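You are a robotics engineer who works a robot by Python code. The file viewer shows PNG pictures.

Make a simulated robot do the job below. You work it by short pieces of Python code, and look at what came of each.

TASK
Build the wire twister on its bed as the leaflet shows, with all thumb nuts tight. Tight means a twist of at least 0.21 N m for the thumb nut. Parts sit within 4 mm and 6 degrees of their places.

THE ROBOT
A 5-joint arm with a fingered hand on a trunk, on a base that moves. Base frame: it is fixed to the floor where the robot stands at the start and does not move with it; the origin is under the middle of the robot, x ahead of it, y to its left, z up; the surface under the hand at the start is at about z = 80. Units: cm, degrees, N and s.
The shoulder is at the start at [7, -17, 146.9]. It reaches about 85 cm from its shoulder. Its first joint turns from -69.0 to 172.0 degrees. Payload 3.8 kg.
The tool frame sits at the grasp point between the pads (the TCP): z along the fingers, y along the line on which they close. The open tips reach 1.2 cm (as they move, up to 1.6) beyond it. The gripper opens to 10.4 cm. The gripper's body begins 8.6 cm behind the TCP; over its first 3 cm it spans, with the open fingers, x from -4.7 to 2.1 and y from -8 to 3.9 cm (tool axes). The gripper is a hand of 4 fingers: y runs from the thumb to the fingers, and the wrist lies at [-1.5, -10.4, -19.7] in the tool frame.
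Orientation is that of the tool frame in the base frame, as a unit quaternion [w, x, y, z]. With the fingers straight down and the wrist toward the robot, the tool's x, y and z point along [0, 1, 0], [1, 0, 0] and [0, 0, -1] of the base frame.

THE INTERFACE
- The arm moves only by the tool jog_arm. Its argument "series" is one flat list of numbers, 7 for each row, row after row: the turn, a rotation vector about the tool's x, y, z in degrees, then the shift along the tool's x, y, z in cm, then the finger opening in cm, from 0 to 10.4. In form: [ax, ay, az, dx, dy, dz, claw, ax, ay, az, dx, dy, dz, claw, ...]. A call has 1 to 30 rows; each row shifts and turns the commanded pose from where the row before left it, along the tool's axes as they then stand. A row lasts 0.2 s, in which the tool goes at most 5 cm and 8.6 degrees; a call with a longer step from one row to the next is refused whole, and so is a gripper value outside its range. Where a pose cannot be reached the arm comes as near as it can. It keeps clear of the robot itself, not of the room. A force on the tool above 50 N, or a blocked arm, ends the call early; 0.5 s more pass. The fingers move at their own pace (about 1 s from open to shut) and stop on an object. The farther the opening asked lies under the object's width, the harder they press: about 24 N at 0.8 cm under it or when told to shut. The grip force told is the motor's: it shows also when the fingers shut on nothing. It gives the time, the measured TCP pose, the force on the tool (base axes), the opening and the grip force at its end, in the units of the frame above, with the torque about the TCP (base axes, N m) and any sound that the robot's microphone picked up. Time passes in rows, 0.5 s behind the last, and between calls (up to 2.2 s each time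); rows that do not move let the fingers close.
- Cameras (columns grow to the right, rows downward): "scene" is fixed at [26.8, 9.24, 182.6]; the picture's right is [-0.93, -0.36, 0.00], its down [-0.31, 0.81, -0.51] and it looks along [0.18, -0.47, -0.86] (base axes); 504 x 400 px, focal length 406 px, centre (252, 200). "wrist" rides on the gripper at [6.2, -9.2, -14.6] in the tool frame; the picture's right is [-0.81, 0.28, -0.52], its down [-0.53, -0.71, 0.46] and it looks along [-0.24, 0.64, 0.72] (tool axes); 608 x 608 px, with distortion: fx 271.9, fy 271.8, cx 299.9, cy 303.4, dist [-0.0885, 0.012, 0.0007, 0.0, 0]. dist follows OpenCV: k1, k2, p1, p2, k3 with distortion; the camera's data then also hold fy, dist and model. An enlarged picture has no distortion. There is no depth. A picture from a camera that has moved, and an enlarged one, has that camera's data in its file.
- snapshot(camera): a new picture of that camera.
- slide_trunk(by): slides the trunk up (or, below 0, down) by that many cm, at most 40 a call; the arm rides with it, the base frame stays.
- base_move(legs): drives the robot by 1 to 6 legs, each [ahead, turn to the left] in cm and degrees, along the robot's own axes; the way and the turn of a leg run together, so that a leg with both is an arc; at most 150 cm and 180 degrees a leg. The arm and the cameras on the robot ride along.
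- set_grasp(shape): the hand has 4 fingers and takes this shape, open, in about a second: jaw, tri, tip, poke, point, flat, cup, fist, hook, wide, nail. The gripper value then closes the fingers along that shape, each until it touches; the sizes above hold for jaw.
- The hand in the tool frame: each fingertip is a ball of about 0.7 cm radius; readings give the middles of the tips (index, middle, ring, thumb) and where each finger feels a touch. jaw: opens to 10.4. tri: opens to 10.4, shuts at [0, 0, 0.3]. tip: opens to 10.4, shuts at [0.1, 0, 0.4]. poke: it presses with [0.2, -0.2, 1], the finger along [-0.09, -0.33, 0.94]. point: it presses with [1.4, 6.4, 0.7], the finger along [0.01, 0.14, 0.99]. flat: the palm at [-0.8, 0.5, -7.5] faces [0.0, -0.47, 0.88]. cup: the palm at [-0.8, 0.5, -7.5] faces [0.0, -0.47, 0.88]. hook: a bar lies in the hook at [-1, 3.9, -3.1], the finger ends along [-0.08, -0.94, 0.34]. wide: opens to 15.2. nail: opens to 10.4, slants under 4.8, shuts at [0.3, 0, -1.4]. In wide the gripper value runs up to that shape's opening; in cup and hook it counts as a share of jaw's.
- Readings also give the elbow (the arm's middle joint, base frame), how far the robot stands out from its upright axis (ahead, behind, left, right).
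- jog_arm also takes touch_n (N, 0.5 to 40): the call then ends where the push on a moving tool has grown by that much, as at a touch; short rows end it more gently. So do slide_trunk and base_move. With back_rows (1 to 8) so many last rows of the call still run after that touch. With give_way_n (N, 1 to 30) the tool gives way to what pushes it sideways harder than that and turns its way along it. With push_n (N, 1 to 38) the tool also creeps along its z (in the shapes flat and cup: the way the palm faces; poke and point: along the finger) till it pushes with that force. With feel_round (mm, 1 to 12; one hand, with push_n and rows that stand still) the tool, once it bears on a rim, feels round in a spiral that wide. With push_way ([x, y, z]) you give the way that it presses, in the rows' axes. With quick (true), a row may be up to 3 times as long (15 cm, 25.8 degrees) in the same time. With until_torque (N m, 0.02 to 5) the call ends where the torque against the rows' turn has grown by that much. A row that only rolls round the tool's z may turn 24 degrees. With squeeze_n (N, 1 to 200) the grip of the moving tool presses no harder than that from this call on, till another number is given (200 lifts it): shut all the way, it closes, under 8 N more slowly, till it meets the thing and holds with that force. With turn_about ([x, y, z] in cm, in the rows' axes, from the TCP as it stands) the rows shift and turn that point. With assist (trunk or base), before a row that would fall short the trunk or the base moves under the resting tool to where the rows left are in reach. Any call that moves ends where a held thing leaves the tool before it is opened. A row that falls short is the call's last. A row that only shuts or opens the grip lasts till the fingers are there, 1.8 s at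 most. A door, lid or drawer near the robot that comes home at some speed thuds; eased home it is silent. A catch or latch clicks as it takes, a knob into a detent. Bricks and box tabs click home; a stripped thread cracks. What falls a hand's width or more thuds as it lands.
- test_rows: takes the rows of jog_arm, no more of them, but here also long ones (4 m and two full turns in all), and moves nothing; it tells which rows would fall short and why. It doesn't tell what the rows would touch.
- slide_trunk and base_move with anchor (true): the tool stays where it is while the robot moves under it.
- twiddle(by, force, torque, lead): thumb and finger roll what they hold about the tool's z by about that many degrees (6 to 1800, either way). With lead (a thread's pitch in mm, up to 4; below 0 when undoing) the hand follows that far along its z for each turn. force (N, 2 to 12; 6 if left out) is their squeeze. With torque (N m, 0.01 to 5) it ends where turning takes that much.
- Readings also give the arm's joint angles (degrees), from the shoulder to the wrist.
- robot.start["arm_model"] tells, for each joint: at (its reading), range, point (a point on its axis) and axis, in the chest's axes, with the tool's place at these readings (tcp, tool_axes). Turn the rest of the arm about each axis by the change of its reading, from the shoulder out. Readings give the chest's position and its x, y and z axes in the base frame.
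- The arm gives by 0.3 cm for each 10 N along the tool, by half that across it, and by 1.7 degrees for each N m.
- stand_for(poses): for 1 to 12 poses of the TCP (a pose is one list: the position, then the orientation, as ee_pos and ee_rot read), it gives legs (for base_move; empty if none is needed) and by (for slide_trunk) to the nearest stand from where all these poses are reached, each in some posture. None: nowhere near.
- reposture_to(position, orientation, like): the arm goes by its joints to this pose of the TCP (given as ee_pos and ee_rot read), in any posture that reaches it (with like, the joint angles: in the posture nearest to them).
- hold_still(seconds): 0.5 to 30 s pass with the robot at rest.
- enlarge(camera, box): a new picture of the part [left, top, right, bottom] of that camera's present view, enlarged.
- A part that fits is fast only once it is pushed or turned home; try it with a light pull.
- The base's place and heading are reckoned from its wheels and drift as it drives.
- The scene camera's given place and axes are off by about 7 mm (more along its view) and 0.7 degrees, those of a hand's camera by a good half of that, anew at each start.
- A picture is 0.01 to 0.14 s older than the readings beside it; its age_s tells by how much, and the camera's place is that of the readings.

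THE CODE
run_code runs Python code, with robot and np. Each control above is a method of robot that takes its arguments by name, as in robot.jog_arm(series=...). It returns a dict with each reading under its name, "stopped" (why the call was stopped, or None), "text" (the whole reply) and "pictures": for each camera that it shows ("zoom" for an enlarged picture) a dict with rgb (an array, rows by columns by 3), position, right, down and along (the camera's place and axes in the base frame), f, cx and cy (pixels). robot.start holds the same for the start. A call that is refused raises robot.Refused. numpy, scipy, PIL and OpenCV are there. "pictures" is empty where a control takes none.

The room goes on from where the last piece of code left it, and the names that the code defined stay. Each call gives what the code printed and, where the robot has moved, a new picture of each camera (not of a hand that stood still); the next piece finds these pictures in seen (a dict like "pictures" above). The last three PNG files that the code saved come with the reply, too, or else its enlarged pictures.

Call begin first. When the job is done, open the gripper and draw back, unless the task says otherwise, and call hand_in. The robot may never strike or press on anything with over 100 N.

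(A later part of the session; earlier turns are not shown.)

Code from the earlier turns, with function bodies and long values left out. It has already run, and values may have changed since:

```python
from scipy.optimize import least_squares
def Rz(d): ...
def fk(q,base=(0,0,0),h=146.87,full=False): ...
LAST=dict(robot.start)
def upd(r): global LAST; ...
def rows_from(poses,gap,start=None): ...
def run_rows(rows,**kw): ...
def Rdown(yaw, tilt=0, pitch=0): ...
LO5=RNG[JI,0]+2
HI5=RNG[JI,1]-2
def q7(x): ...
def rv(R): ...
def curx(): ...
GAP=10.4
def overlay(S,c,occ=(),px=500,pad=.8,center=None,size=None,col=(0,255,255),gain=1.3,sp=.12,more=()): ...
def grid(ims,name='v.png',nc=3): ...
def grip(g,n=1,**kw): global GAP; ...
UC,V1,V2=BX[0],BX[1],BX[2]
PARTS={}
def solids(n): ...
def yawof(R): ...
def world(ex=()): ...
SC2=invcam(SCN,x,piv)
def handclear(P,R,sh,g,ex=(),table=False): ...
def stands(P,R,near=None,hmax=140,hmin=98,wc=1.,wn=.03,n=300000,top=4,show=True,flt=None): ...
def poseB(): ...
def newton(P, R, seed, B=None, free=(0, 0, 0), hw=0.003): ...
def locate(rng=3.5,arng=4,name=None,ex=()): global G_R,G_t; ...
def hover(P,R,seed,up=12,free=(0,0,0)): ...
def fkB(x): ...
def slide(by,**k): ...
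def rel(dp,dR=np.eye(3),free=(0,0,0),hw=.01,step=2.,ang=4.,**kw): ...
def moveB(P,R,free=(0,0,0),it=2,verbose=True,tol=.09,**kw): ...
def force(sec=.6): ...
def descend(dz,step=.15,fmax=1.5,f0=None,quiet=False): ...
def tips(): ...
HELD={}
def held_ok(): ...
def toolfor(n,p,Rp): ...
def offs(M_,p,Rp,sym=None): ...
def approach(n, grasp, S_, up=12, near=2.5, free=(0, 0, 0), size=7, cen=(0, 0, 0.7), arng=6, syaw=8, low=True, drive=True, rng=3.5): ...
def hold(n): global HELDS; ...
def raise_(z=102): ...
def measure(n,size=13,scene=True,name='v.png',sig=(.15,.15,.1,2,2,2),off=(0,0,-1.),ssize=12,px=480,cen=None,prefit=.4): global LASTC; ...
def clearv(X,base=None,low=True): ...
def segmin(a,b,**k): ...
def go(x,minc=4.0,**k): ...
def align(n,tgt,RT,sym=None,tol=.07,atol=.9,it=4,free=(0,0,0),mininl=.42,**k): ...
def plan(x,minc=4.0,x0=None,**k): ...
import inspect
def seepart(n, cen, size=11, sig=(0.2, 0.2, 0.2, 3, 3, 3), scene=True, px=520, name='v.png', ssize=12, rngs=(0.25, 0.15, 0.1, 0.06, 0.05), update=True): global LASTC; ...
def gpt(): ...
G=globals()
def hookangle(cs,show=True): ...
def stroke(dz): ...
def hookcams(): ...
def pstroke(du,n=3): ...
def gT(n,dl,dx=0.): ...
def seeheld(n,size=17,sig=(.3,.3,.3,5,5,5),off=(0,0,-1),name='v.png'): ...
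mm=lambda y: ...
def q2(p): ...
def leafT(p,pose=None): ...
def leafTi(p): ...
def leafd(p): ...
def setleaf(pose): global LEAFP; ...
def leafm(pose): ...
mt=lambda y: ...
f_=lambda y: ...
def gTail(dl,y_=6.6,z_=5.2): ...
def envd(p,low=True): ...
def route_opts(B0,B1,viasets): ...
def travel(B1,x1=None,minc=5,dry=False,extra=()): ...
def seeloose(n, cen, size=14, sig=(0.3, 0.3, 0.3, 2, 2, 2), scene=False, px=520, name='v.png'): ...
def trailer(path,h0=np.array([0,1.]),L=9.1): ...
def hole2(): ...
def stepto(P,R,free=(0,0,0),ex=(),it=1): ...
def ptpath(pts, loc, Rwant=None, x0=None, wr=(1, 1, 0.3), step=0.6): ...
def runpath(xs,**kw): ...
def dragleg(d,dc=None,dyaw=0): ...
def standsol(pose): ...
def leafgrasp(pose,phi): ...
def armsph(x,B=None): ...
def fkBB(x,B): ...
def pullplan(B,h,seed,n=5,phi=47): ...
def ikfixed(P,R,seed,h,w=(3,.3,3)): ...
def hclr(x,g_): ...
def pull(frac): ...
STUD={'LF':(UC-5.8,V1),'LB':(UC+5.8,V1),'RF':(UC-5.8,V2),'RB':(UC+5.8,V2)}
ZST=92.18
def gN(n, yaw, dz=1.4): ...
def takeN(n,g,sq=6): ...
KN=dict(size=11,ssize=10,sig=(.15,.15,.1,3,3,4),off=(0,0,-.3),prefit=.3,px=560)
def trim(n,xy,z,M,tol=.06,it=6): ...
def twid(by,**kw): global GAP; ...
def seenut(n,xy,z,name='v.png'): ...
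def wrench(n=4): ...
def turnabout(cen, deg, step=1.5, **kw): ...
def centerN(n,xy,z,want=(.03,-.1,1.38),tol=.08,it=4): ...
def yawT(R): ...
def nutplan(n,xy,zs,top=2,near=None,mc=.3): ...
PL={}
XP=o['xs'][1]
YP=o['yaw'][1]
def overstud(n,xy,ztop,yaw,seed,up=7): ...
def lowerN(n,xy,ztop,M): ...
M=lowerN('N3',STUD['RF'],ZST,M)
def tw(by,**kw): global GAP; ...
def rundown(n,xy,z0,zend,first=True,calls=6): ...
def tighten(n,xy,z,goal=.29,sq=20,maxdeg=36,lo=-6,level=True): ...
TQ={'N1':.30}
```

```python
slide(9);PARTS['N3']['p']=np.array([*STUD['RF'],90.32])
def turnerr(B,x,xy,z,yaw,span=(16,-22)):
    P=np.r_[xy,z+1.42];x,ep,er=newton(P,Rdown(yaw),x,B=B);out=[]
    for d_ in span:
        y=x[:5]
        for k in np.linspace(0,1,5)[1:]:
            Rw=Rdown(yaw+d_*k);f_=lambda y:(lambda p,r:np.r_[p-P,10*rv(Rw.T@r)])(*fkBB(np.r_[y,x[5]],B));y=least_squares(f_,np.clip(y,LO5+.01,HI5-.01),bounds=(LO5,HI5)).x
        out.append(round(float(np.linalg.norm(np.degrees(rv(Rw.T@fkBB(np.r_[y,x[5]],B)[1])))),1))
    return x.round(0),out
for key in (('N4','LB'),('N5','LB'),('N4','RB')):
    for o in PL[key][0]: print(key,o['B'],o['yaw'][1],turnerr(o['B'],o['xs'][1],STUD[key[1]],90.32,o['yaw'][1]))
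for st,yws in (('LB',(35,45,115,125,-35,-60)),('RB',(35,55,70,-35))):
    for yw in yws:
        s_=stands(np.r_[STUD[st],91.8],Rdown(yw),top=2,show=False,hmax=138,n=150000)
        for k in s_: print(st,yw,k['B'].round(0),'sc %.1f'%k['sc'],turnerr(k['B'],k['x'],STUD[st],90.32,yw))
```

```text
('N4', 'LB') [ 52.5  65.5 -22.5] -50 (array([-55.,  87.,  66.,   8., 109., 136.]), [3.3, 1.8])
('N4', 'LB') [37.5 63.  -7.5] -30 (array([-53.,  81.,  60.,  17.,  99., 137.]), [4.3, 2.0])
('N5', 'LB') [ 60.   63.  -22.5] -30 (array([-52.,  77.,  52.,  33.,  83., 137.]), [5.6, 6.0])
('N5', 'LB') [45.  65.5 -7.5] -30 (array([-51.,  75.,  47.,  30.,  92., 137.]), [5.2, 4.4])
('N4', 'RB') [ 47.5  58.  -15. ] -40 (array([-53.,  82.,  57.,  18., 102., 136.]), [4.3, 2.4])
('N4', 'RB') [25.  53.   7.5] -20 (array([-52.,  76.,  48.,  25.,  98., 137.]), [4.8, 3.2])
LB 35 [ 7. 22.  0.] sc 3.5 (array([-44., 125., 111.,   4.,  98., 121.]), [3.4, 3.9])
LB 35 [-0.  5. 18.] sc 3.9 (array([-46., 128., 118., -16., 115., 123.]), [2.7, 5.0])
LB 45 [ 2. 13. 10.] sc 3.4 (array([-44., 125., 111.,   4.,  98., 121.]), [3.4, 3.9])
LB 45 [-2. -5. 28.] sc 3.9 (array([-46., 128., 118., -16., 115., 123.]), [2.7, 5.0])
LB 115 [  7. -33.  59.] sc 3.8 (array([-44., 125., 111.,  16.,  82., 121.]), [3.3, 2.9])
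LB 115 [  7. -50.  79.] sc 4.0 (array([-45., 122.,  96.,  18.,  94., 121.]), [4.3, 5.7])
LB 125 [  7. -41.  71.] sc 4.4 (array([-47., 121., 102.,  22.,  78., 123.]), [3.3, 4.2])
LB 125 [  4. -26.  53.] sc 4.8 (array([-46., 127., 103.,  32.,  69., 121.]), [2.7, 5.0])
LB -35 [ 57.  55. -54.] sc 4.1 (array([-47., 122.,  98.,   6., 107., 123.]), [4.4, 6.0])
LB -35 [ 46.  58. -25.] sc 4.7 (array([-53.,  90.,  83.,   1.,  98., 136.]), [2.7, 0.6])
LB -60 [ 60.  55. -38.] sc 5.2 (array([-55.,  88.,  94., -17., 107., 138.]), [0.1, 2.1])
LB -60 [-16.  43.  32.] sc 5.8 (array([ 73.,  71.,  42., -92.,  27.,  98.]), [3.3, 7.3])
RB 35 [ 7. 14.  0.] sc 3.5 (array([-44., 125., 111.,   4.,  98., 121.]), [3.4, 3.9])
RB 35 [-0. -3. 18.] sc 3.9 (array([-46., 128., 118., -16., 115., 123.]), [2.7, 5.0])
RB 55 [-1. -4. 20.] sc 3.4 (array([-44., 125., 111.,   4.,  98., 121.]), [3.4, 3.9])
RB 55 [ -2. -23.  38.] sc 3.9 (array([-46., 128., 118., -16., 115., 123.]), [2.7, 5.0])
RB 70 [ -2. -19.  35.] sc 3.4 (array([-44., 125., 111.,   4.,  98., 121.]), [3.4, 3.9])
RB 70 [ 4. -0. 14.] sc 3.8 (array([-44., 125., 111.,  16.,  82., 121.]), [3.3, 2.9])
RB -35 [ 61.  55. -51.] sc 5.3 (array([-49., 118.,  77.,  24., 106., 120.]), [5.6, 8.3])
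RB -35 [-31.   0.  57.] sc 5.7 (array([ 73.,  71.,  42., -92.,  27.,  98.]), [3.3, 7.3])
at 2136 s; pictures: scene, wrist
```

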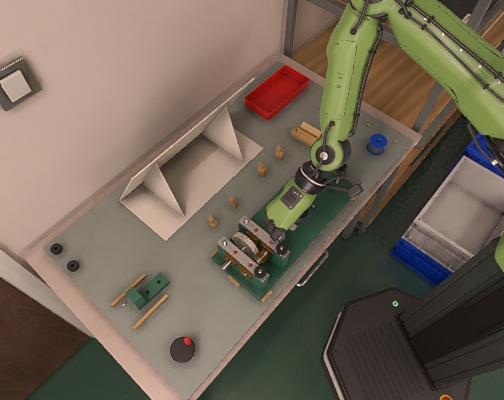

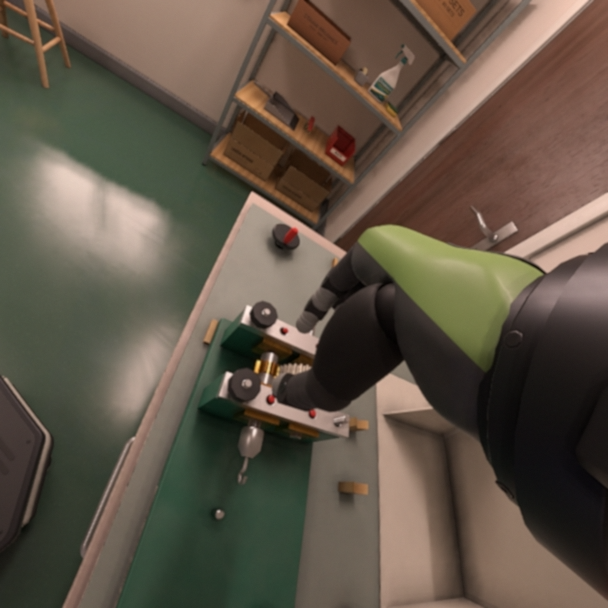

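```python
PL['N5','RB']=nutplan('N5',STUD['RB'],90.32,near=np.array([52.5,65.5,-22.5]))
o=PL['N4','LB'][0][0];S_=dict(B=o['B'],x=o['xs'][0]);XP=o['xs'][1];YP=o['yaw'][1]
grip(3.8,3);raise_(106);travel(S_['B'],S_['x'])
g=gN('N4',o['yaw'][0]);P,R=g()
x,ep,er=newton(P+[-10,4,28],R,S_['x']);print(x.round(0),clearv(x));go(x);locate(rng=6,name='v.png')
```

```text
N5 pick yaws [-16, 20, 56] place yaws [-170, -160, -150, -140, -130, -120, -110, -100, -50, -40, -30, -20, 20, 30, 40, 50, 60, 70, 80, 90, 120, 130, 140, 150, 160, 170]
B [ 55.  58. -15.] tot 8.7
      [-45. 122. 120.  -6.  95. 114.   1.] 2.1
      [-51.  74.  48.  27.  94. 138.   9.] 6.3
B [40. 58.  0.] tot 9.7
      [-47. 122. 101.   3. 106. 114.   1.] 2.7
      [-51.  71.  40.  32.  95. 138.  10.] 6.5
   yaws (np.float64(20.04257033836968), -40)
   yaws (np.float64(20.04257033836968), -30)
raised to [ 42.7 -17.2 106. ]
legs [[0.0, 29.0], [91.0, 0.0], [0.0, 106.0], [-54.0, 0.0], [0.0, 143.0]] carry 0 clear 6.9 gap 6.4
base [ 53.2  64.8 -25. ]
[-54. 113. 117.   8.  63. 148.] [10.254]
locate d [-1.738 -0.188  0.032 -0.015 -0.017 -2.111] score 0.63/0.48 inl 0.32 n 433 base [ 52.987  64.525 -22.893]
at 2162 s; pictures: scene, wrist, v.png
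```

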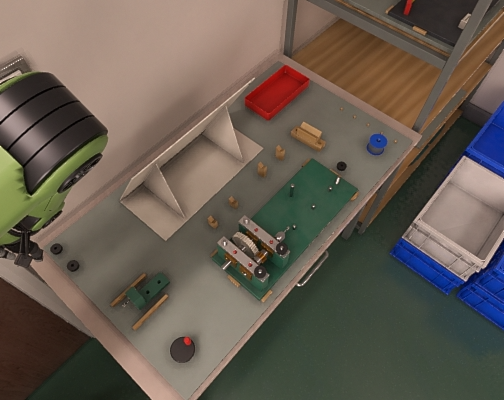

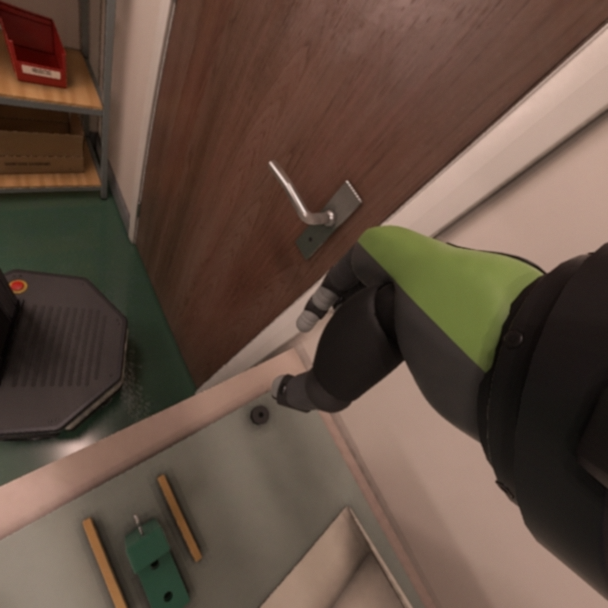

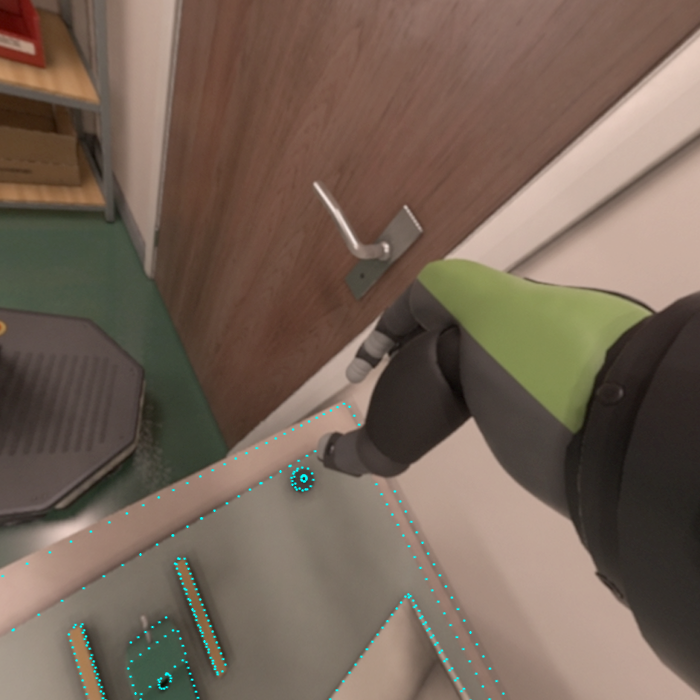

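```python
print('scene cam',SC2['position'])
approach('N4',g,S_,up=14,near=3,size=7,cen=(0,0,1.),arng=10,syaw=12,drive=False,rng=1.5)
takeN('N4',g)
```

```text
scene cam [ 22.052  18.234 182.486]
ik [-43.6 125.  107.7  20.7  80.1 112. ] err 0.0 [-0.  0. -0.]
locate d [ 0.019 -0.331  0.032 -0.02   0.019  0.131] score 0.64/0.41 inl 0.41 n 282 base [ 53.077  64.97  -23.024]
N4 [ 82.48   19.206  81.161 -18.274] inl 0.73 n 146
hand clearance [('N5', 2.94), ('doorhandle', 9.57), ('wall', 9.61)]
ik [-43.6 125.2 106.7  22.4  79.5 111.7] [ 0. -0.  0.] (7.9, 'bench')
moveB x [-43.3 125.4 106.6  22.7  79.5 114.6] err [-0.187  0.113 -0.21 ] [ 0.028  0.111 -0.2  ] F [0.2, -1.1, -0.5]
N4 [ 82.752  19.161  81.19  -19.43 ] inl 0.69 n 118
in tool [0.04 0.11 2.21] inl 0.69
in tool [ 0.02 -0.11  2.15] inl 0.76
yaw off [-0.17  -0.192 -1.343]
82.81:(-0.2 0.2 0.0) 82.66:(0.5 0.1 0.3) 82.67:(0.2 -0.2 0.3) 82.62:(-0.0 0.0 -0.2) 82.42:(0.4 -0.2 0.2) 82.40:(0.4 -0.1 2.4)
closed 2.49 6.3 ['fingertips: [[-0.01, 2.02, 0.43], [-0.77, -0.39, -5.78], [-2.48, -0.65, -6.36], [-0.09, -1.92, 0.26]]', 'touch: [[-0.03, 1.56, 0.34], -, -, [-0.04, -1.27, 0.26]]'] [ 0.161 -0.266  0.32 ]
inhand [-0.    0.12  1.3 ] d [-0.05  0.17 -0.1   0.18 -0.04  0.74] inl 0.83 n 113
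   tilt [-0.2  0.   0. ] gap 2.53 ['touch: [[0.03, 1.52, 0.41], -, -, [-0.01, -1.29, 0.3]]']
at 2187 s; pictures: scene, wrist, v.png
```

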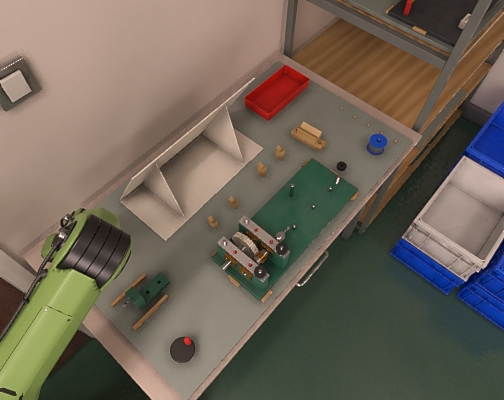

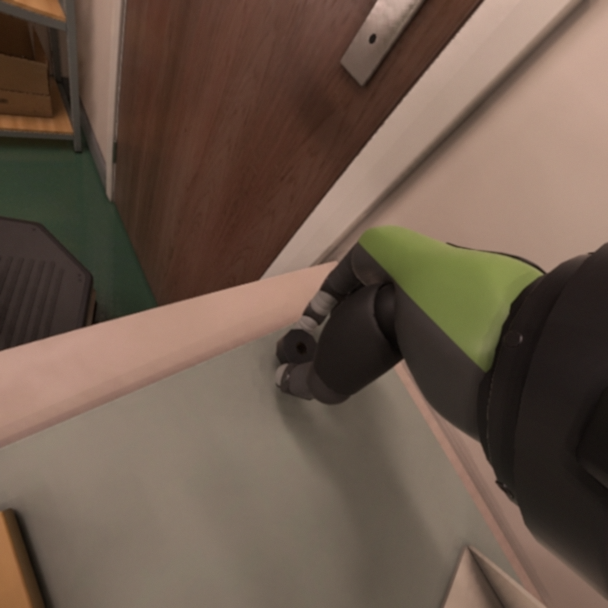

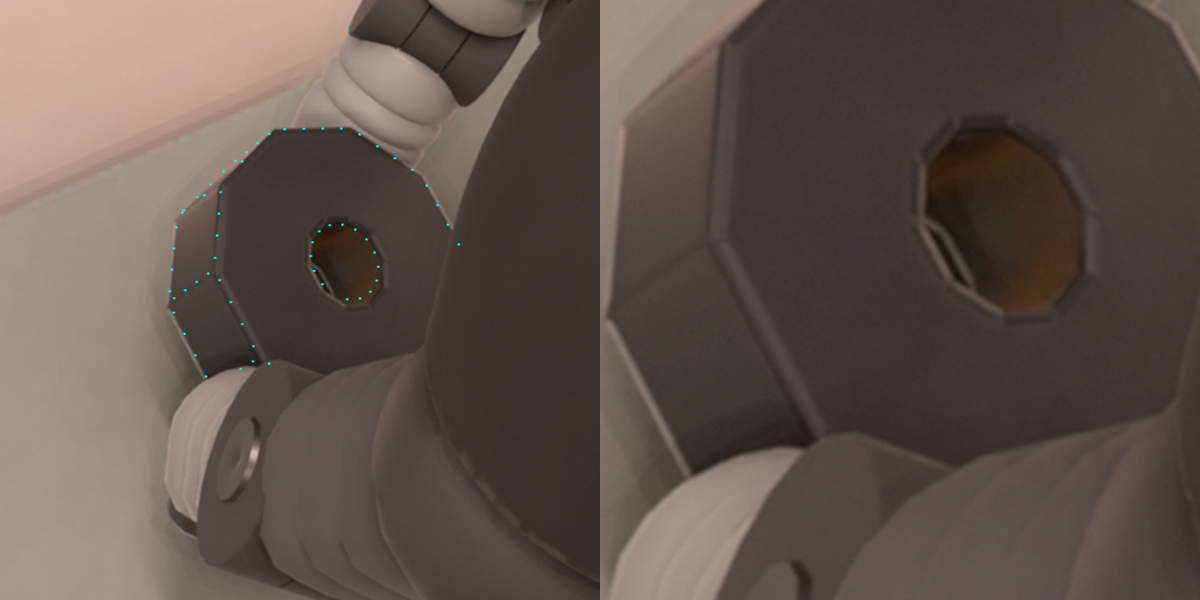

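```python
if '_plan2' not in G: _plan2=plan
def plan(x,minc=4.0,x0=None,**k):
    via=_plan2(x,minc,x0,**k);x=np.array(x,float);x0=curx() if x0 is None else x0;hh=max(x0[5],x[5]);Y=[np.r_[x0[:5],hh]]+[np.r_[np.array(v_)[:5],hh] for v_ in via]+[np.r_[x[:5],hh]]
    c=min(segmin(u_,w,**k) for u_,w in zip(Y[:-1],Y[1:]))
    if c<2: raise Exception('path too close %.1f'%c)
    return via
KN['scene']=False
raise_(101);print(clearv(curx()))
y1,ep,er=newton(np.array([62,14,102.]),Rdown(5),curx());print(y1.round(0),ep,clearv(y1));go(y1)
M=overstud('N4',STUD['LB'],ZST,YP,XP)
print(handclear(np.r_[STUD['LB'],91.7],M[3],'tip',3.4,['N4']))
M=lowerN('N4',STUD['LB'],ZST,M)
```

```text
raised to [ 82.6  19.4 100.8]
[7.014]
[-58.  85.  98.   8.  61. 148.] 2.0828410922656646 [8.598]
upright path: tilt 0 clear 7.0
ik [-54.5  85.6  66.8   7.6 107.7 138.4] err 0.0 [ 0.  0. -0.]
upright path: tilt 1 clear 6.4
gap 2.65 ['touch: [[-0.02, 1.52, 0.41], -, -, [0.1, -1.3, 0.36]]']
locate d [ 0.011  0.261 -0.101  0.022  0.077 -0.264] score 0.63/0.36 inl 0.29 n 1369 base [ 52.647  64.74  -22.76 ]
inhand [-0.02  0.12  1.29] d [-0.02 -0.   -0.01  0.07 -0.57  0.68] inl 0.82 n 116
   tilt [-0.1  0.7  0. ] gap 2.65 ['touch: [[0.07, 1.55, 0.43], -, -, [0.07, -1.3, 0.27]]']
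moveB x [-53.9  84.7  66.8   8.1 106.6 140.8] err [-0.075 -0.062 -0.071] [ 0.102 -0.04  -0.098] F [-0.3, 0.9, -0.5]
cam [ 0.15 -0.03  0.    0.03  0.02  0.07] inl 0.55 | inhand [-0.01  0.11  1.3 ] d [ 0.   -0.    0.01  0.08  0.24  0.02] inl 0.80 n 119
   part at [54.326 -9.41  92.755] need dp [ 0.058 -0.063 -0.125] drot [-0.096  0.111  0.   ]
cam [ 0.1  -0.11  0.04  0.01  0.03  0.09] inl 0.50 | inhand [-0.02  0.11  1.3 ] d [-0.   -0.    0.   -0.03  0.03  0.05] inl 0.79 n 119
left [ 0.01 -0.05 -0.68] tilt [ 0.1 -0.2  0. ]
[('T1', 0.54), ('bed', 1.28), ('U2', 1.37)]
94.10:(-0.2 0.2 0.2) 93.82:(0.2 0.1 0.0) 93.65:(0.1 0.2 0.3) 93.62:(-0.4 0.1 0.1) 93.39:(0.2 0.3 0.3) 93.38:(0.0 0.2 0.6) 93.18:(-0.1 0.1 0.3) 93.08:(0.0 -0.1 0.5) 93.07:(0.0 0.1 0.2)
93.04:(0.0 0.2 0.4) 92.69:(0.1 0.5 0.0) 92.54:(-0.0 0.2 -0.0) 92.30:(0.1 0.2 0.1)
92.30:(0.2 -0.2 0.0) 92.03:(0.8 0.9 -0.4) 91.98:(1.5 -0.2 1.5) 92.17:(0.9 0.5 3.2)
cam [ 0.01 -0.2   0.05  0.   -0.01 -0.02] inl 0.55 | inhand [-0.04  0.16  1.27] d [-0.02  0.05 -0.02 -0.95 -1.3  -0.07] inl 0.79 n 116
   part at [54.421 -9.513 90.851] need dp [-0.037  0.04   1.329] drot [0. 0. 0.]
at 2225 s; pictures: scene, wrist, v.png
```

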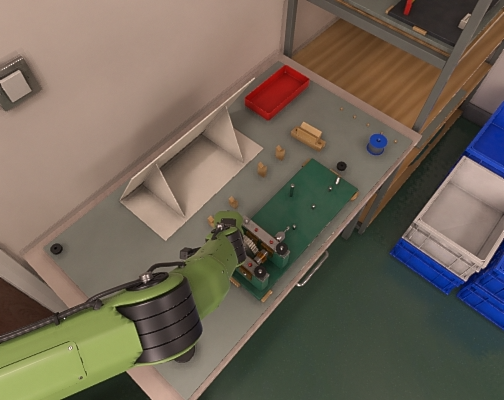

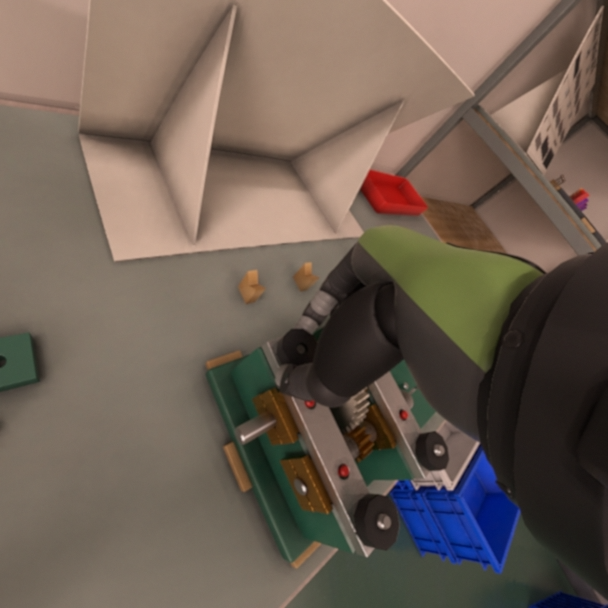

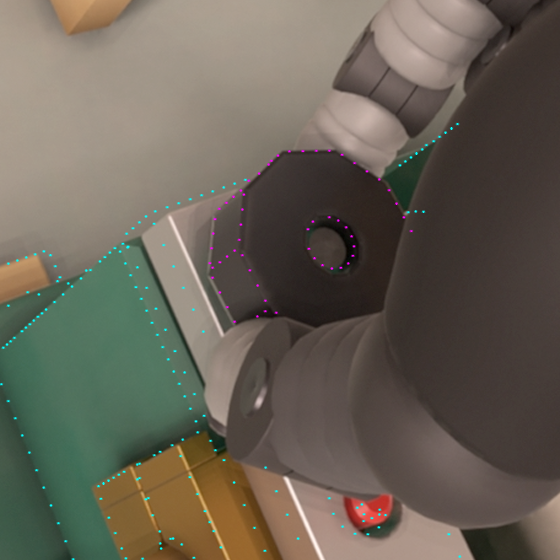

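```python
zn=rundown('N4',STUD['LB'],90.85,90.32)
P,R=poseB()
for d_ in (30,20,10,0,-10,-20,-30,-40): print(d_,handclear(np.r_[STUD['LB'],91.72],Rz(d_)@R,'tip',2.7,['N4'])[0],turnabout(np.array([0,-.1,.35]),d_,step=5)[1].round(1))
```

```text
twiddle: ['finger_gap: 3.45', 'fingers rolled: 398.0', 'strokes: 10']
N4 at [54.38 -9.47 90.69 13.66] inl 0.65 in tool [-0.07  0.23  1.31] tilt [ 0.5 -1.   0. ]
twiddle: ['finger_gap: 3.23', 'fingers rolled: 309.0', 'strokes: 8', 'stopped: it turns too hard, or the strokes slip, at about 0.13 N m']
N4 at [54.39 -9.47 90.58 11.54] inl 0.70 in tool [ 0.06 -0.12  1.35] tilt [ 0.4 -1.1  0. ]
30 ('T1', 0.37) [-2.6 -6.4  3.4]
20 ('T1', 0.37) [-2.4 -3.5  1.9]
10 ('T1', 0.38) [-1.3 -1.3  0.7]
0 ('T1', 0.44) [-0. -0. -0.]
-10 ('T1', 0.54) [ 0.9  0.4 -0.3]
-20 ('T1', 0.62) [ 0.6  0.7 -0.5]
-30 ('gear', 0.64) [-2.2  2.3 -1.6]
-40 ('gear', 0.54) [-5.2  5.2 -3.6]
at 2266 s; pictures: scene, wrist, v.png
```

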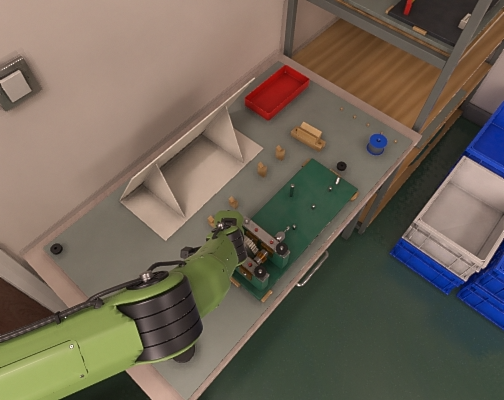

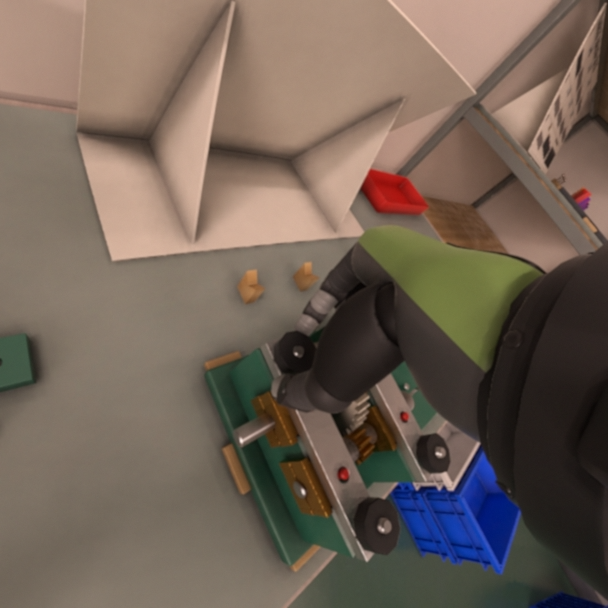

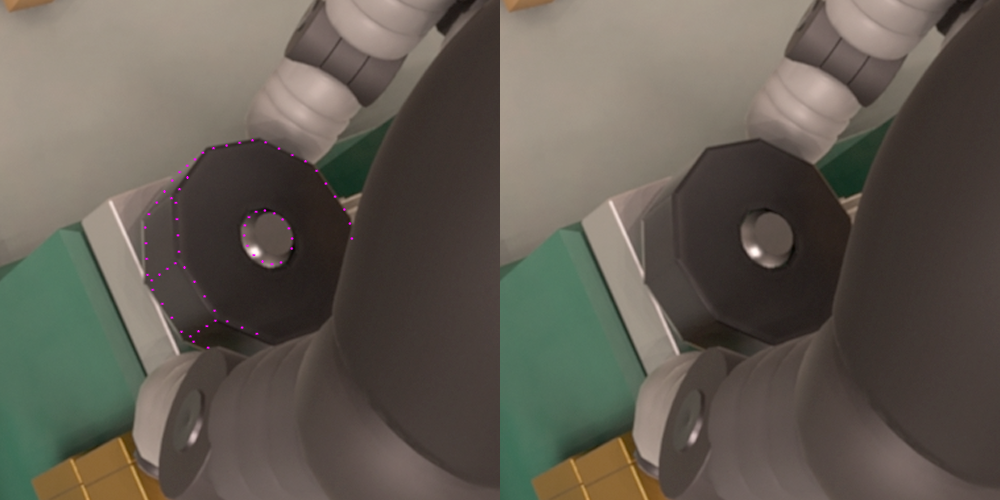

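```python
slide(3.5)
P,R=seepart('T1',[UC+1,V1,90],size=17,sig=(.15,.15,.3,3,3,2),scene=False,update=False,px=900,name='v.png')
print(PARTS['T1']['p'],PARTS['T1'].get('on'),len(solids('T1')))
c=LASTC[0];pe=np.array([UC+6.5,V1+1.2,89.7]);pf=np.array([UC-6,V1+1.2,89.7])
grid([overlay(world(),c,center=q_,size=6,px=600,sp=.15) for q_ in (pe,pf)],'w.png')
```

```text
cam [-0.02 -0.05  0.03 -0.04  0.02  0.02] inl 0.53 | part moved [-0.1  -0.13  0.06 -2.02 -0.34 -0.35] inl 0.95 n 226
[48.584 -9.473 89.25 ] True 5
at 2268 s; pictures: scene, wrist, v.png, w.png
```

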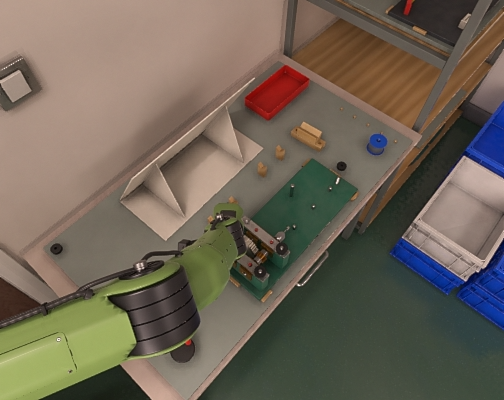

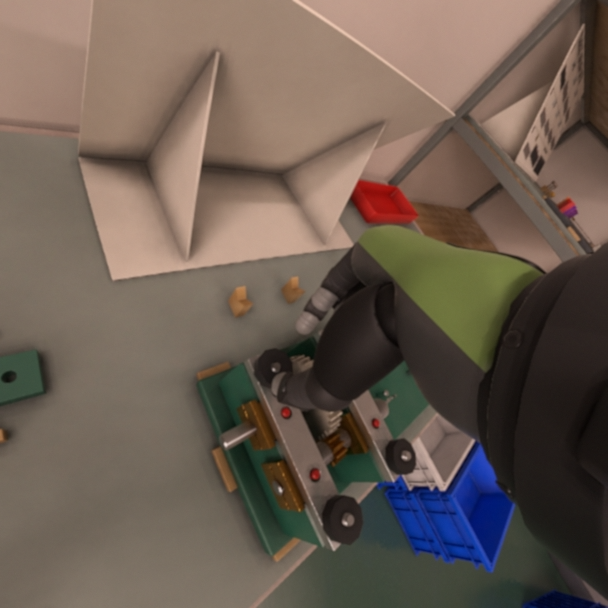

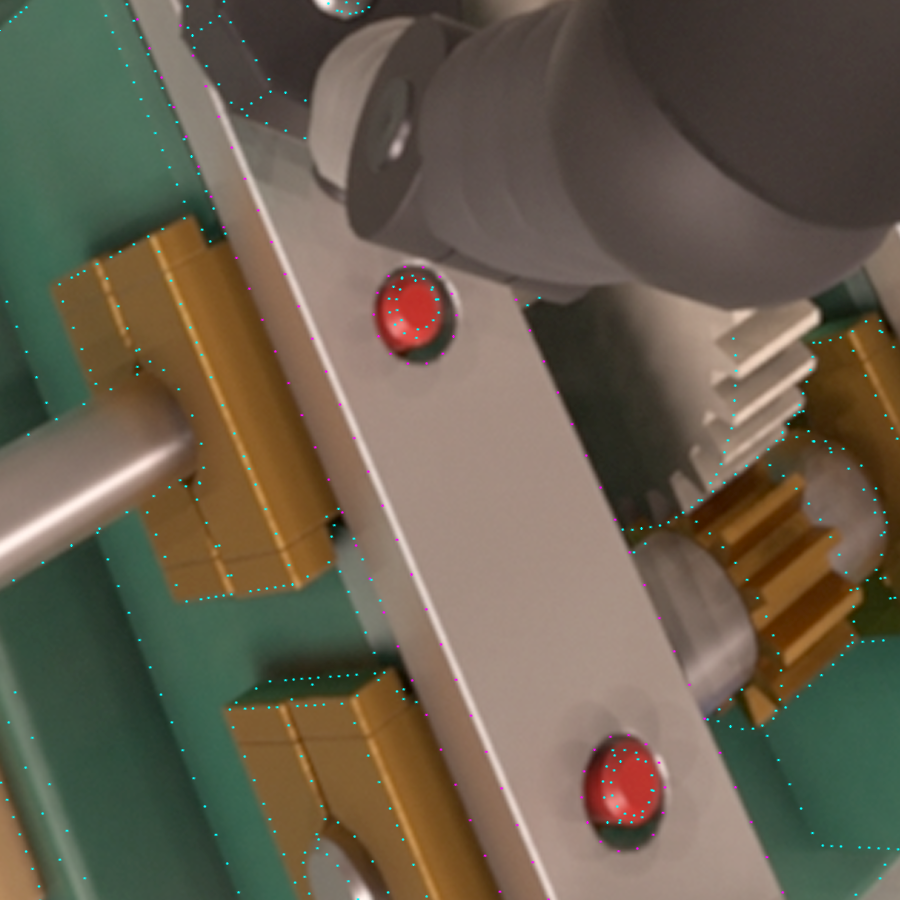

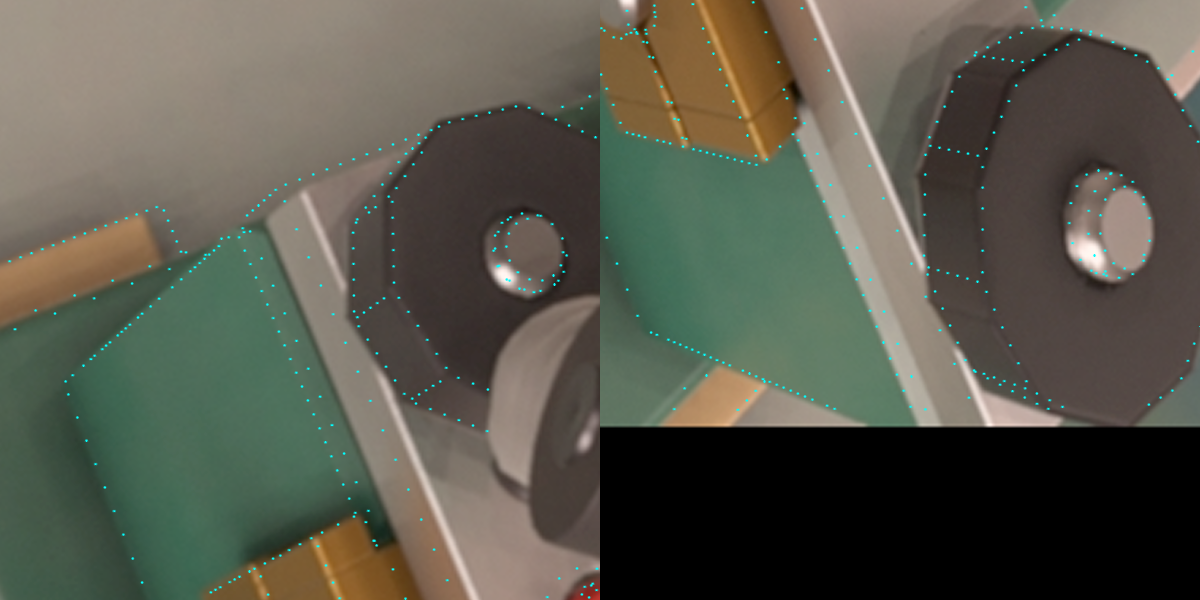

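```python
slide(-3.45);centerN('N4',STUD['LB'],90.55,want=(.03,-.1,1.4))
zn=rundown('N4',STUD['LB'],90.58,90.32,first=False)
```

```text
N4 at [54.39 -9.47 90.58 10.95] inl 0.71 in tool [ 0.08 -0.11  1.39] tilt [ 0.4 -1.1  0. ]
twiddle: ['finger_gap: 2.83', 'fingers rolled: 398.0', 'strokes: 12']
N4 at [54.39 -9.47 90.38 -4.64] inl 0.71 in tool [ 0.1  -0.14  1.53] tilt [ 0.4 -1.1  0. ]
twiddle: ['finger_gap: 3.28', 'fingers rolled: 69.0', 'strokes: 2', 'stopped: it turns too hard, or the strokes slip, at about 0.15 N m']
N4 at [54.39 -9.47 90.34 18.92] inl 0.72 in tool [ 0.11 -0.13  1.36] tilt [ 0.3 -1.2  0. ]
at 2303 s; pictures: scene, wrist, v.png
```

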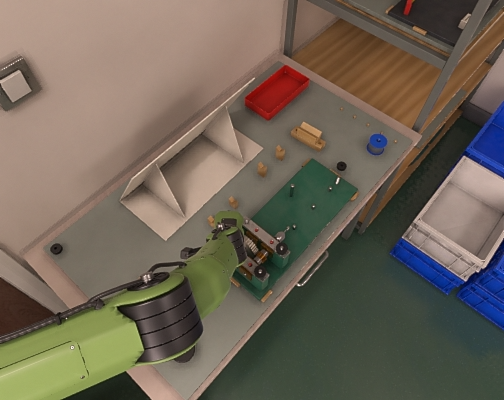

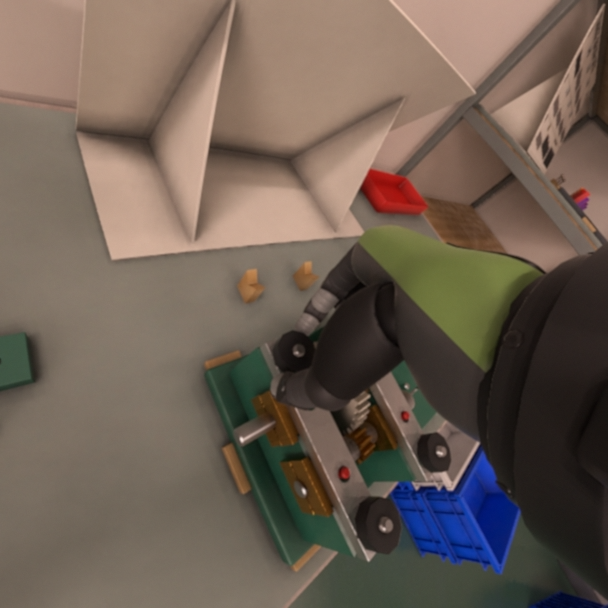

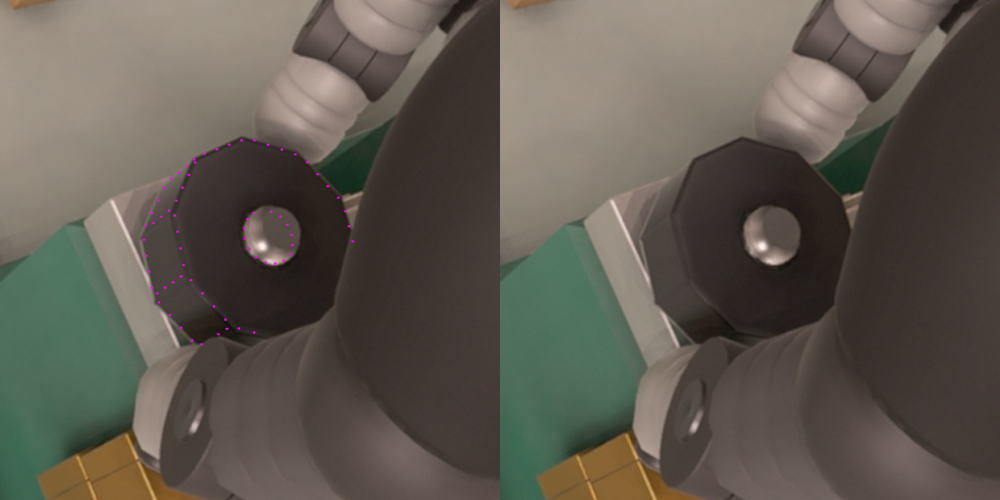

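```python
src=inspect.getsource(tighten).replace("want=np.array([.03,-.1,1.42])","want=np.array([.03,-.1,wz])").replace("level=True","wz=1.5");exec(src)
TQ['N4']=tighten('N4',STUD['LB'],90.33,maxdeg=42)
```

```text
N4 at [54.39 -9.47 90.34 19.22] inl 0.72 in tool [ 0.07 -0.15  1.37] tilt [ 0.3 -1.2  0. ]
back 15 [('T1', 0.5), ('U2', 1.0)] [('T1', 0.56)]
N4 at [54.39 -9.47 90.3  22.51] inl 0.56 in tool [-0.04  0.07  1.87] tilt [-2.5 -1.2 -0. ]
N4 at [54.39 -9.47 90.34 13.73] inl 0.58 in tool [-0.04 -0.11  1.81] tilt [-2.2 -1.2 -0. ]
closed 2.29 15.3 [-0.7  0.8 -0.1] [0.02 0.02 0.02] ['touch: [[-0.07, 1.32, 0.26], -, -, [0.04, -1.39, 0.41]]']
3.0 deg: twist 0.160 F [-2.5  1.3  1. ] 20.1 ['touch: [[0.04, 1.3, 0.4], -, -, [0.19, -1.42, 0.24]]'] 
6.0 deg: twist 0.147 F [-1.9  4.4  2.2] 19.8 ['touch: [[0.01, 1.22, 0.31], -, -, [0.17, -1.58, 0.33]]'] 
9.0 deg: twist 0.153 F [-2.4  6.3  4.1] 19.7 ['touch: [[0.03, 1.24, 0.45], -, -, [0.06, -1.67, 0.32]]'] 
12.0 deg: twist 0.173 F [-3.4  6.4  5.8] 19.7 ['touch: [[0.02, 1.17, 0.35], -, -, [-0.01, -1.72, 0.23]]'] 
15.0 deg: twist 0.183 F [-3.2  6.2  6.4] 20.2 ['touch: [[0.01, 1.14, 0.23], -, -, [0.04, -1.77, 0.3]]'] 
18.0 deg: twist 0.150 F [-5.   6.3  9.3] 19.9 ['touch: [[-0.03, 1.0, 0.29], -, -, [0.15, -1.8, 0.31]]'] 
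21.0 deg: twist 0.223 F [-4.5  7.1 10.2] 20.0 ['touch: [[-0.02, 1.0, 0.42], -, -, [0.13, -1.88, 0.28]]'] 
22.5 deg: twist 0.263 F [-4.1  6.9 11.8] 20.3 ['touch: [[-0.01, 0.99, 0.33], -, -, [0.2, -1.77, 0.28]]'] 
N4 at [54.39 -9.47 90.34  0.24] inl 0.68 in tool [ 0.05 -0.51  0.95] tilt [ 0.2 -0.2  0. ]
nut turned by 13.5
at 2332 s; pictures: scene, wrist, v.png
```

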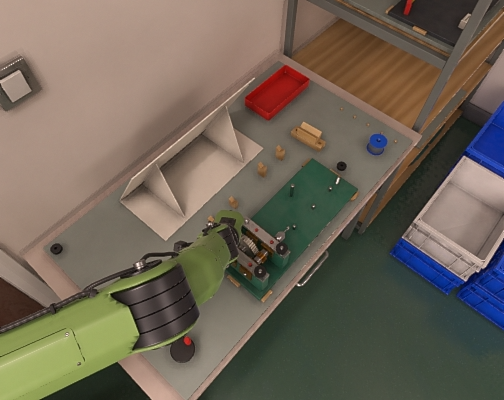

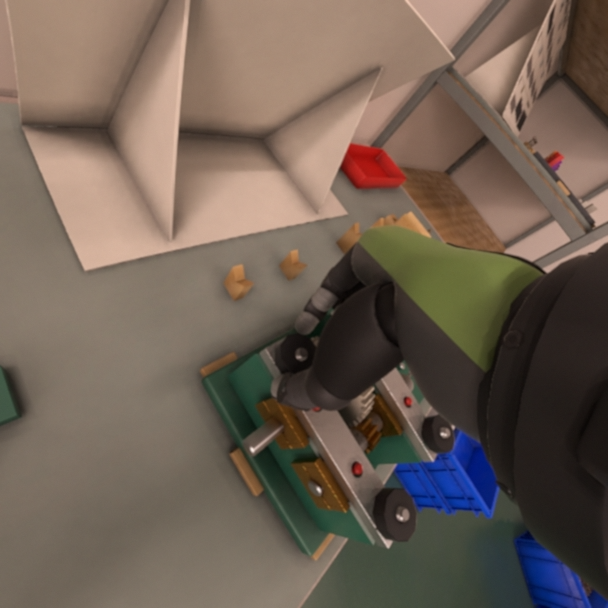

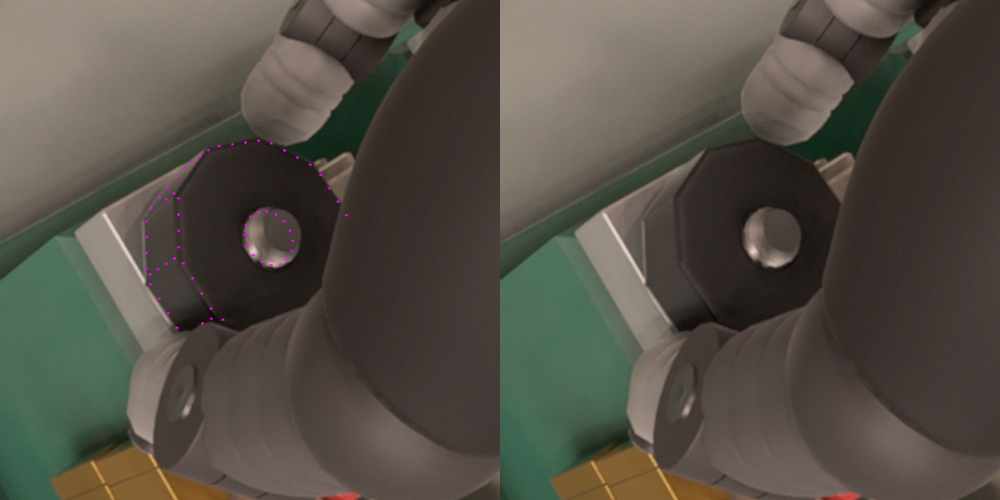

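```python
def turnabout(cen,deg,step=1.5,w=2.):
    x0=curx();p0_,r0=fkB(x0);c_=p0_+r0@cen;n=max(1,int(np.ceil(abs(deg)/step)));xs_=[];x=x0[:5]
    for k in range(1,n+1):
        Rw=Rz(deg*k/n)@r0
        f_=lambda y:(lambda p,r:np.r_[p+r@cen-c_,w*np.array([1,1,2])*rv(Rw.T@r)])(*fkB(np.r_[y,x0[5]]))
        x=least_squares(f_,np.clip(x,LO5+.01,HI5-.01),bounds=(LO5,HI5),xtol=1e-10,ftol=1e-12).x;xs_.append(np.r_[x,x0[5]])
    p,r=fkB(xs_[-1]);turnabout.ep=p+r@cen-c_
    return xs_,np.degrees(rv(Rw.T@r))
for w_ in (10,1):
    for d_ in (22,-15): er=turnabout(np.array([0,-.1,.35]),d_,step=5,w=w_)[1];print(w_,d_,er.round(1),turnabout.ep.round(2))
turnabout.__defaults__=(1.5,1.)
slide(.5)
TQ['N4']=tighten('N4',STUD['LB'],90.33,maxdeg=30,lo=-14)
```

```text
10 22 [-2.5 -2.8  0.4] [-0.14  0.38  0.38]
10 -15 [-0.9  1.4 -0.2] [ 0.07 -0.2  -0.34]
1 22 [-4.6 -4.2  0.6] [-0.    0.01  0.01]
1 -15 [ 3.1  5.4 -0.9] [ 0.   -0.01 -0.02]
N4 at [54.39 -9.47 90.38 -0.35] inl 0.65 in tool [ 0.06 -0.47  1.48] tilt [ 0.1 -0.1  0. ]
back 3 [('T1', 0.71), ('bed', 1.23)] [('T1', 0.68)]
N4 at [54.39 -9.47 90.41  0.13] inl 0.63 in tool [ 0.11 -0.53  1.42] tilt [-0.4 -0.1 -0. ]
N4 at [54.39 -9.47 90.34  5.47] inl 0.68 in tool [-0.03 -0.15  1.37] tilt [-0.4 -0.2 -0. ]
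N4 at [54.39 -9.47 90.35 30.63] inl 0.63 in tool [-0.07 -0.14  1.46] tilt [-0.5 -0.1 -0. ]
N4 at [54.39 -9.47 90.32 -0.48] inl 0.65 in tool [ 0.09 -0.07  1.44] tilt [-0.4 -0.1 -0. ]
closed 2.03 20.1 [-2.6 -1.6  0.1] [-0.02  0.03 -0.07] ['touch: [[0.29, 1.28, 0.4], -, -, [0.23, -1.48, 0.25]]']
3.0 deg: twist 0.042 F [-3.4 -2.8  1. ] 19.8 ['touch: [[0.36, 1.3, 0.37], -, -, [0.38, -1.58, 0.32]]'] 
6.0 deg: twist 0.162 F [-4.1 -2.5  1.2] 20.4 ['touch: [[0.24, 1.32, 0.44], -, -, [0.29, -1.71, 0.29]]'] 
9.0 deg: twist 0.232 F [-4.1 -3.8  0. ] 20.3 ['touch: [[0.29, 1.22, 0.37], -, -, [0.36, -1.63, 0.34]]'] 
10.5 deg: twist 0.248 F [-3.9 -2.8  0.4] 20.1 ['touch: [[0.29, 1.34, 0.42], -, -, [0.32, -1.57, 0.31]]'] 
12.0 deg: twist 0.252 F [-3.1 -2.9  0.2] 19.8 ['touch: [[0.33, 1.25, 0.42], -, -, [0.13, -1.65, 0.29]]'] 
13.5 deg: twist 0.218 F [-3.9 -3.3  0.1] 19.9 ['touch: [[0.49, 1.41, 0.59], -, -, [0.6, -1.48, 0.31]]'] 
15.0 deg: twist 0.178 F [-9.  -3.2 -0.1] 19.9 ['touch: [[0.22, 1.34, 0.37], -, -, [0.45, -1.52, 0.29]]'] 
18.0 deg: twist 0.125 F [-8.2 -2.   0.2] 19.8 ['touch: [[0.1, 1.21, 0.49], -, -, [0.29, -1.48, 0.31]]'] 
21.0 deg: twist 0.092 F [-6.2 -2.5 -0. ] 20.3 ['touch: [[0.21, 1.29, 0.38], -, -, [0.19, -1.55, 0.34]]'] 
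24.0 deg: twist 0.172 F [-7.  -1.1 -0.1] 20.0 ['touch: [[0.2, 1.24, 0.36], -, -, [0.22, -1.49, 0.32]]'] 
27.0 deg: twist 0.205 F [-8.1 -0.9  0.1] 19.4 ['touch: [[0.15, 1.21, 0.43], -, -, [0.24, -1.53, 0.32]]'] 
28.5 deg: twist 0.235 F [-8.4 -0.8  0.2] 19.8 ['touch: [[0.12, 1.12, 0.46], -, -, [0.16, -1.53, 0.4]]'] 
30.0 deg: twist 0.225 F [-9.2 -1.   0.3] 20.2 ['touch: [[0.07, 1.21, 0.36], -, -, [0.32, -1.57, 0.29]]'] 
N4 at [54.38 -9.47 90.35  2.37] inl 0.70 in tool [ 0.42 -0.01  1.48] tilt [  5.9 -11.    0. ]
nut turned by -2.9
at 2375 s; pictures: scene, wrist, v.png
```

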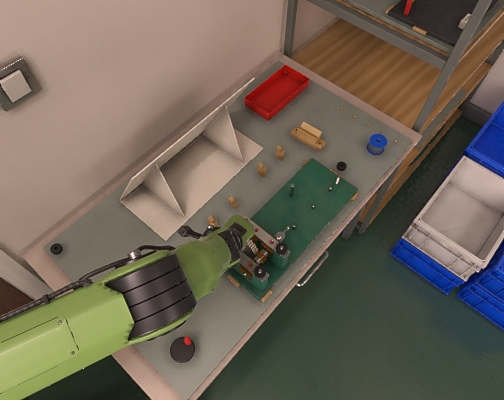

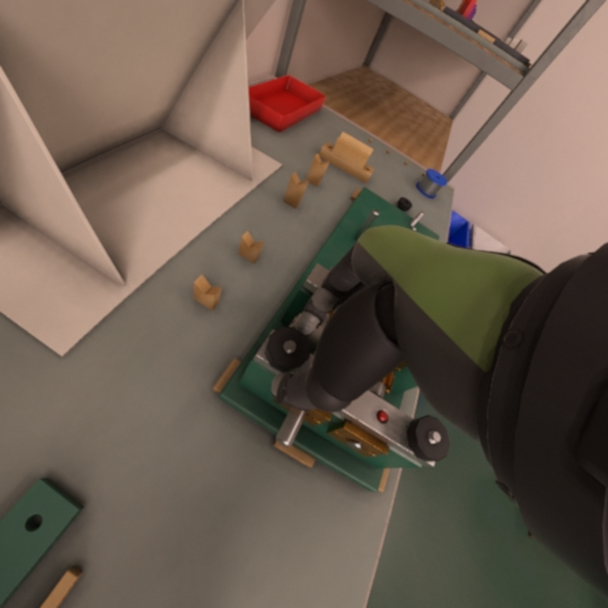

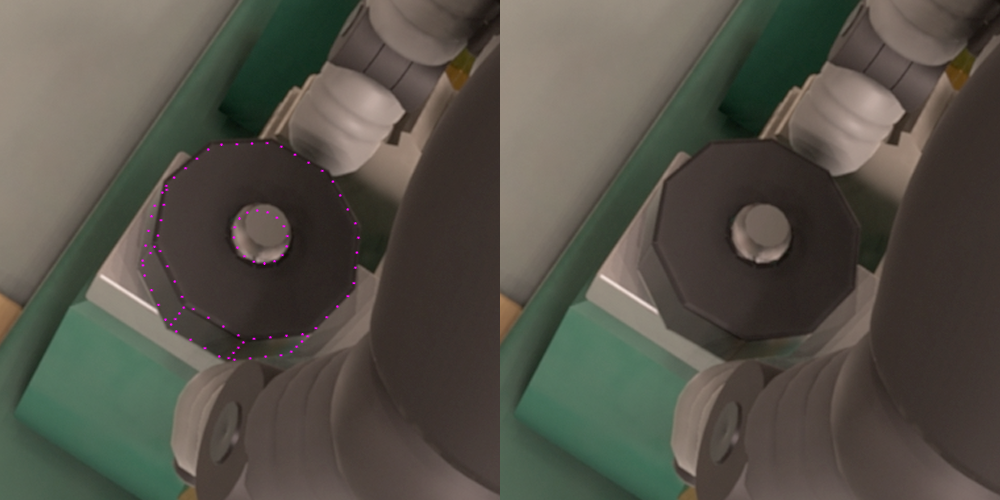

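```python
def levelover(xy,z,yaw,up=2.2):
    R=Rdown(yaw);P=np.r_[xy,z]-R@[.03,-.1,1.5];slide(up);moveB(P+[0,0,up],R,it=2);slide(-up+.1)
levelover(STUD['LB'],90.33,-52)
TQ['N4']=tighten('N4',STUD['LB'],90.33,sq=26,maxdeg=24,lo=-14)
```

```text
moveB x [-55.4  86.3  68.5   4.4 110.1 138.7] err [ 0.019 -0.077  0.2  ] [ 0.158 -0.037 -0.022] F [-0.4, 0.5, -0.1]
N4 at [54.39 -9.47 90.31 -0.78] inl 0.63 in tool [-0.05 -0.04  1.4 ] tilt [-0.1  0.   0. ]
back -3 [('T1', 0.71), ('bed', 1.24)] [('T1', 0.68)]
N4 at [54.39 -9.47 90.34  2.07] inl 0.66 in tool [-0.11  0.05  1.51] tilt [ 0.6 -0.2  0. ]
N4 at [54.38 -9.47 90.31 34.02] inl 0.64 in tool [ 0.09 -0.1   1.48] tilt [ 0.6 -0.2  0. ]
closed 2.08 23.8 [ 1.1 -0.8  0.1] [-0.    0.01  0.05] ['touch: [[-0.03, 1.18, 0.41], -, -, [-0.02, -1.6, 0.31]]']
3.0 deg: twist 0.128 F [0.1 0.5 1.8] 23.5 ['touch: [[0.03, 1.12, 0.35], -, -, [0.06, -1.63, 0.29]]'] 
6.0 deg: twist 0.158 F [-0.6 -1.2  2. ] 24.1 ['touch: [[0.13, 1.18, 0.36], -, -, [0.02, -1.58, 0.18]]'] 
9.0 deg: twist 0.359 F [-2.3 -1.   0.9] 23.5 ['touch: [[0.13, 1.25, 0.4], -, -, [0.11, -1.68, 0.2]]'] 
N4 at [54.39 -9.47 90.34  5.16] inl 0.74 in tool [ 0.05 -0.15  1.34] tilt [ 3.4 -0.7  0. ]
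nut turned by 28.9
at 2400 s; pictures: scene, wrist, v.png
```

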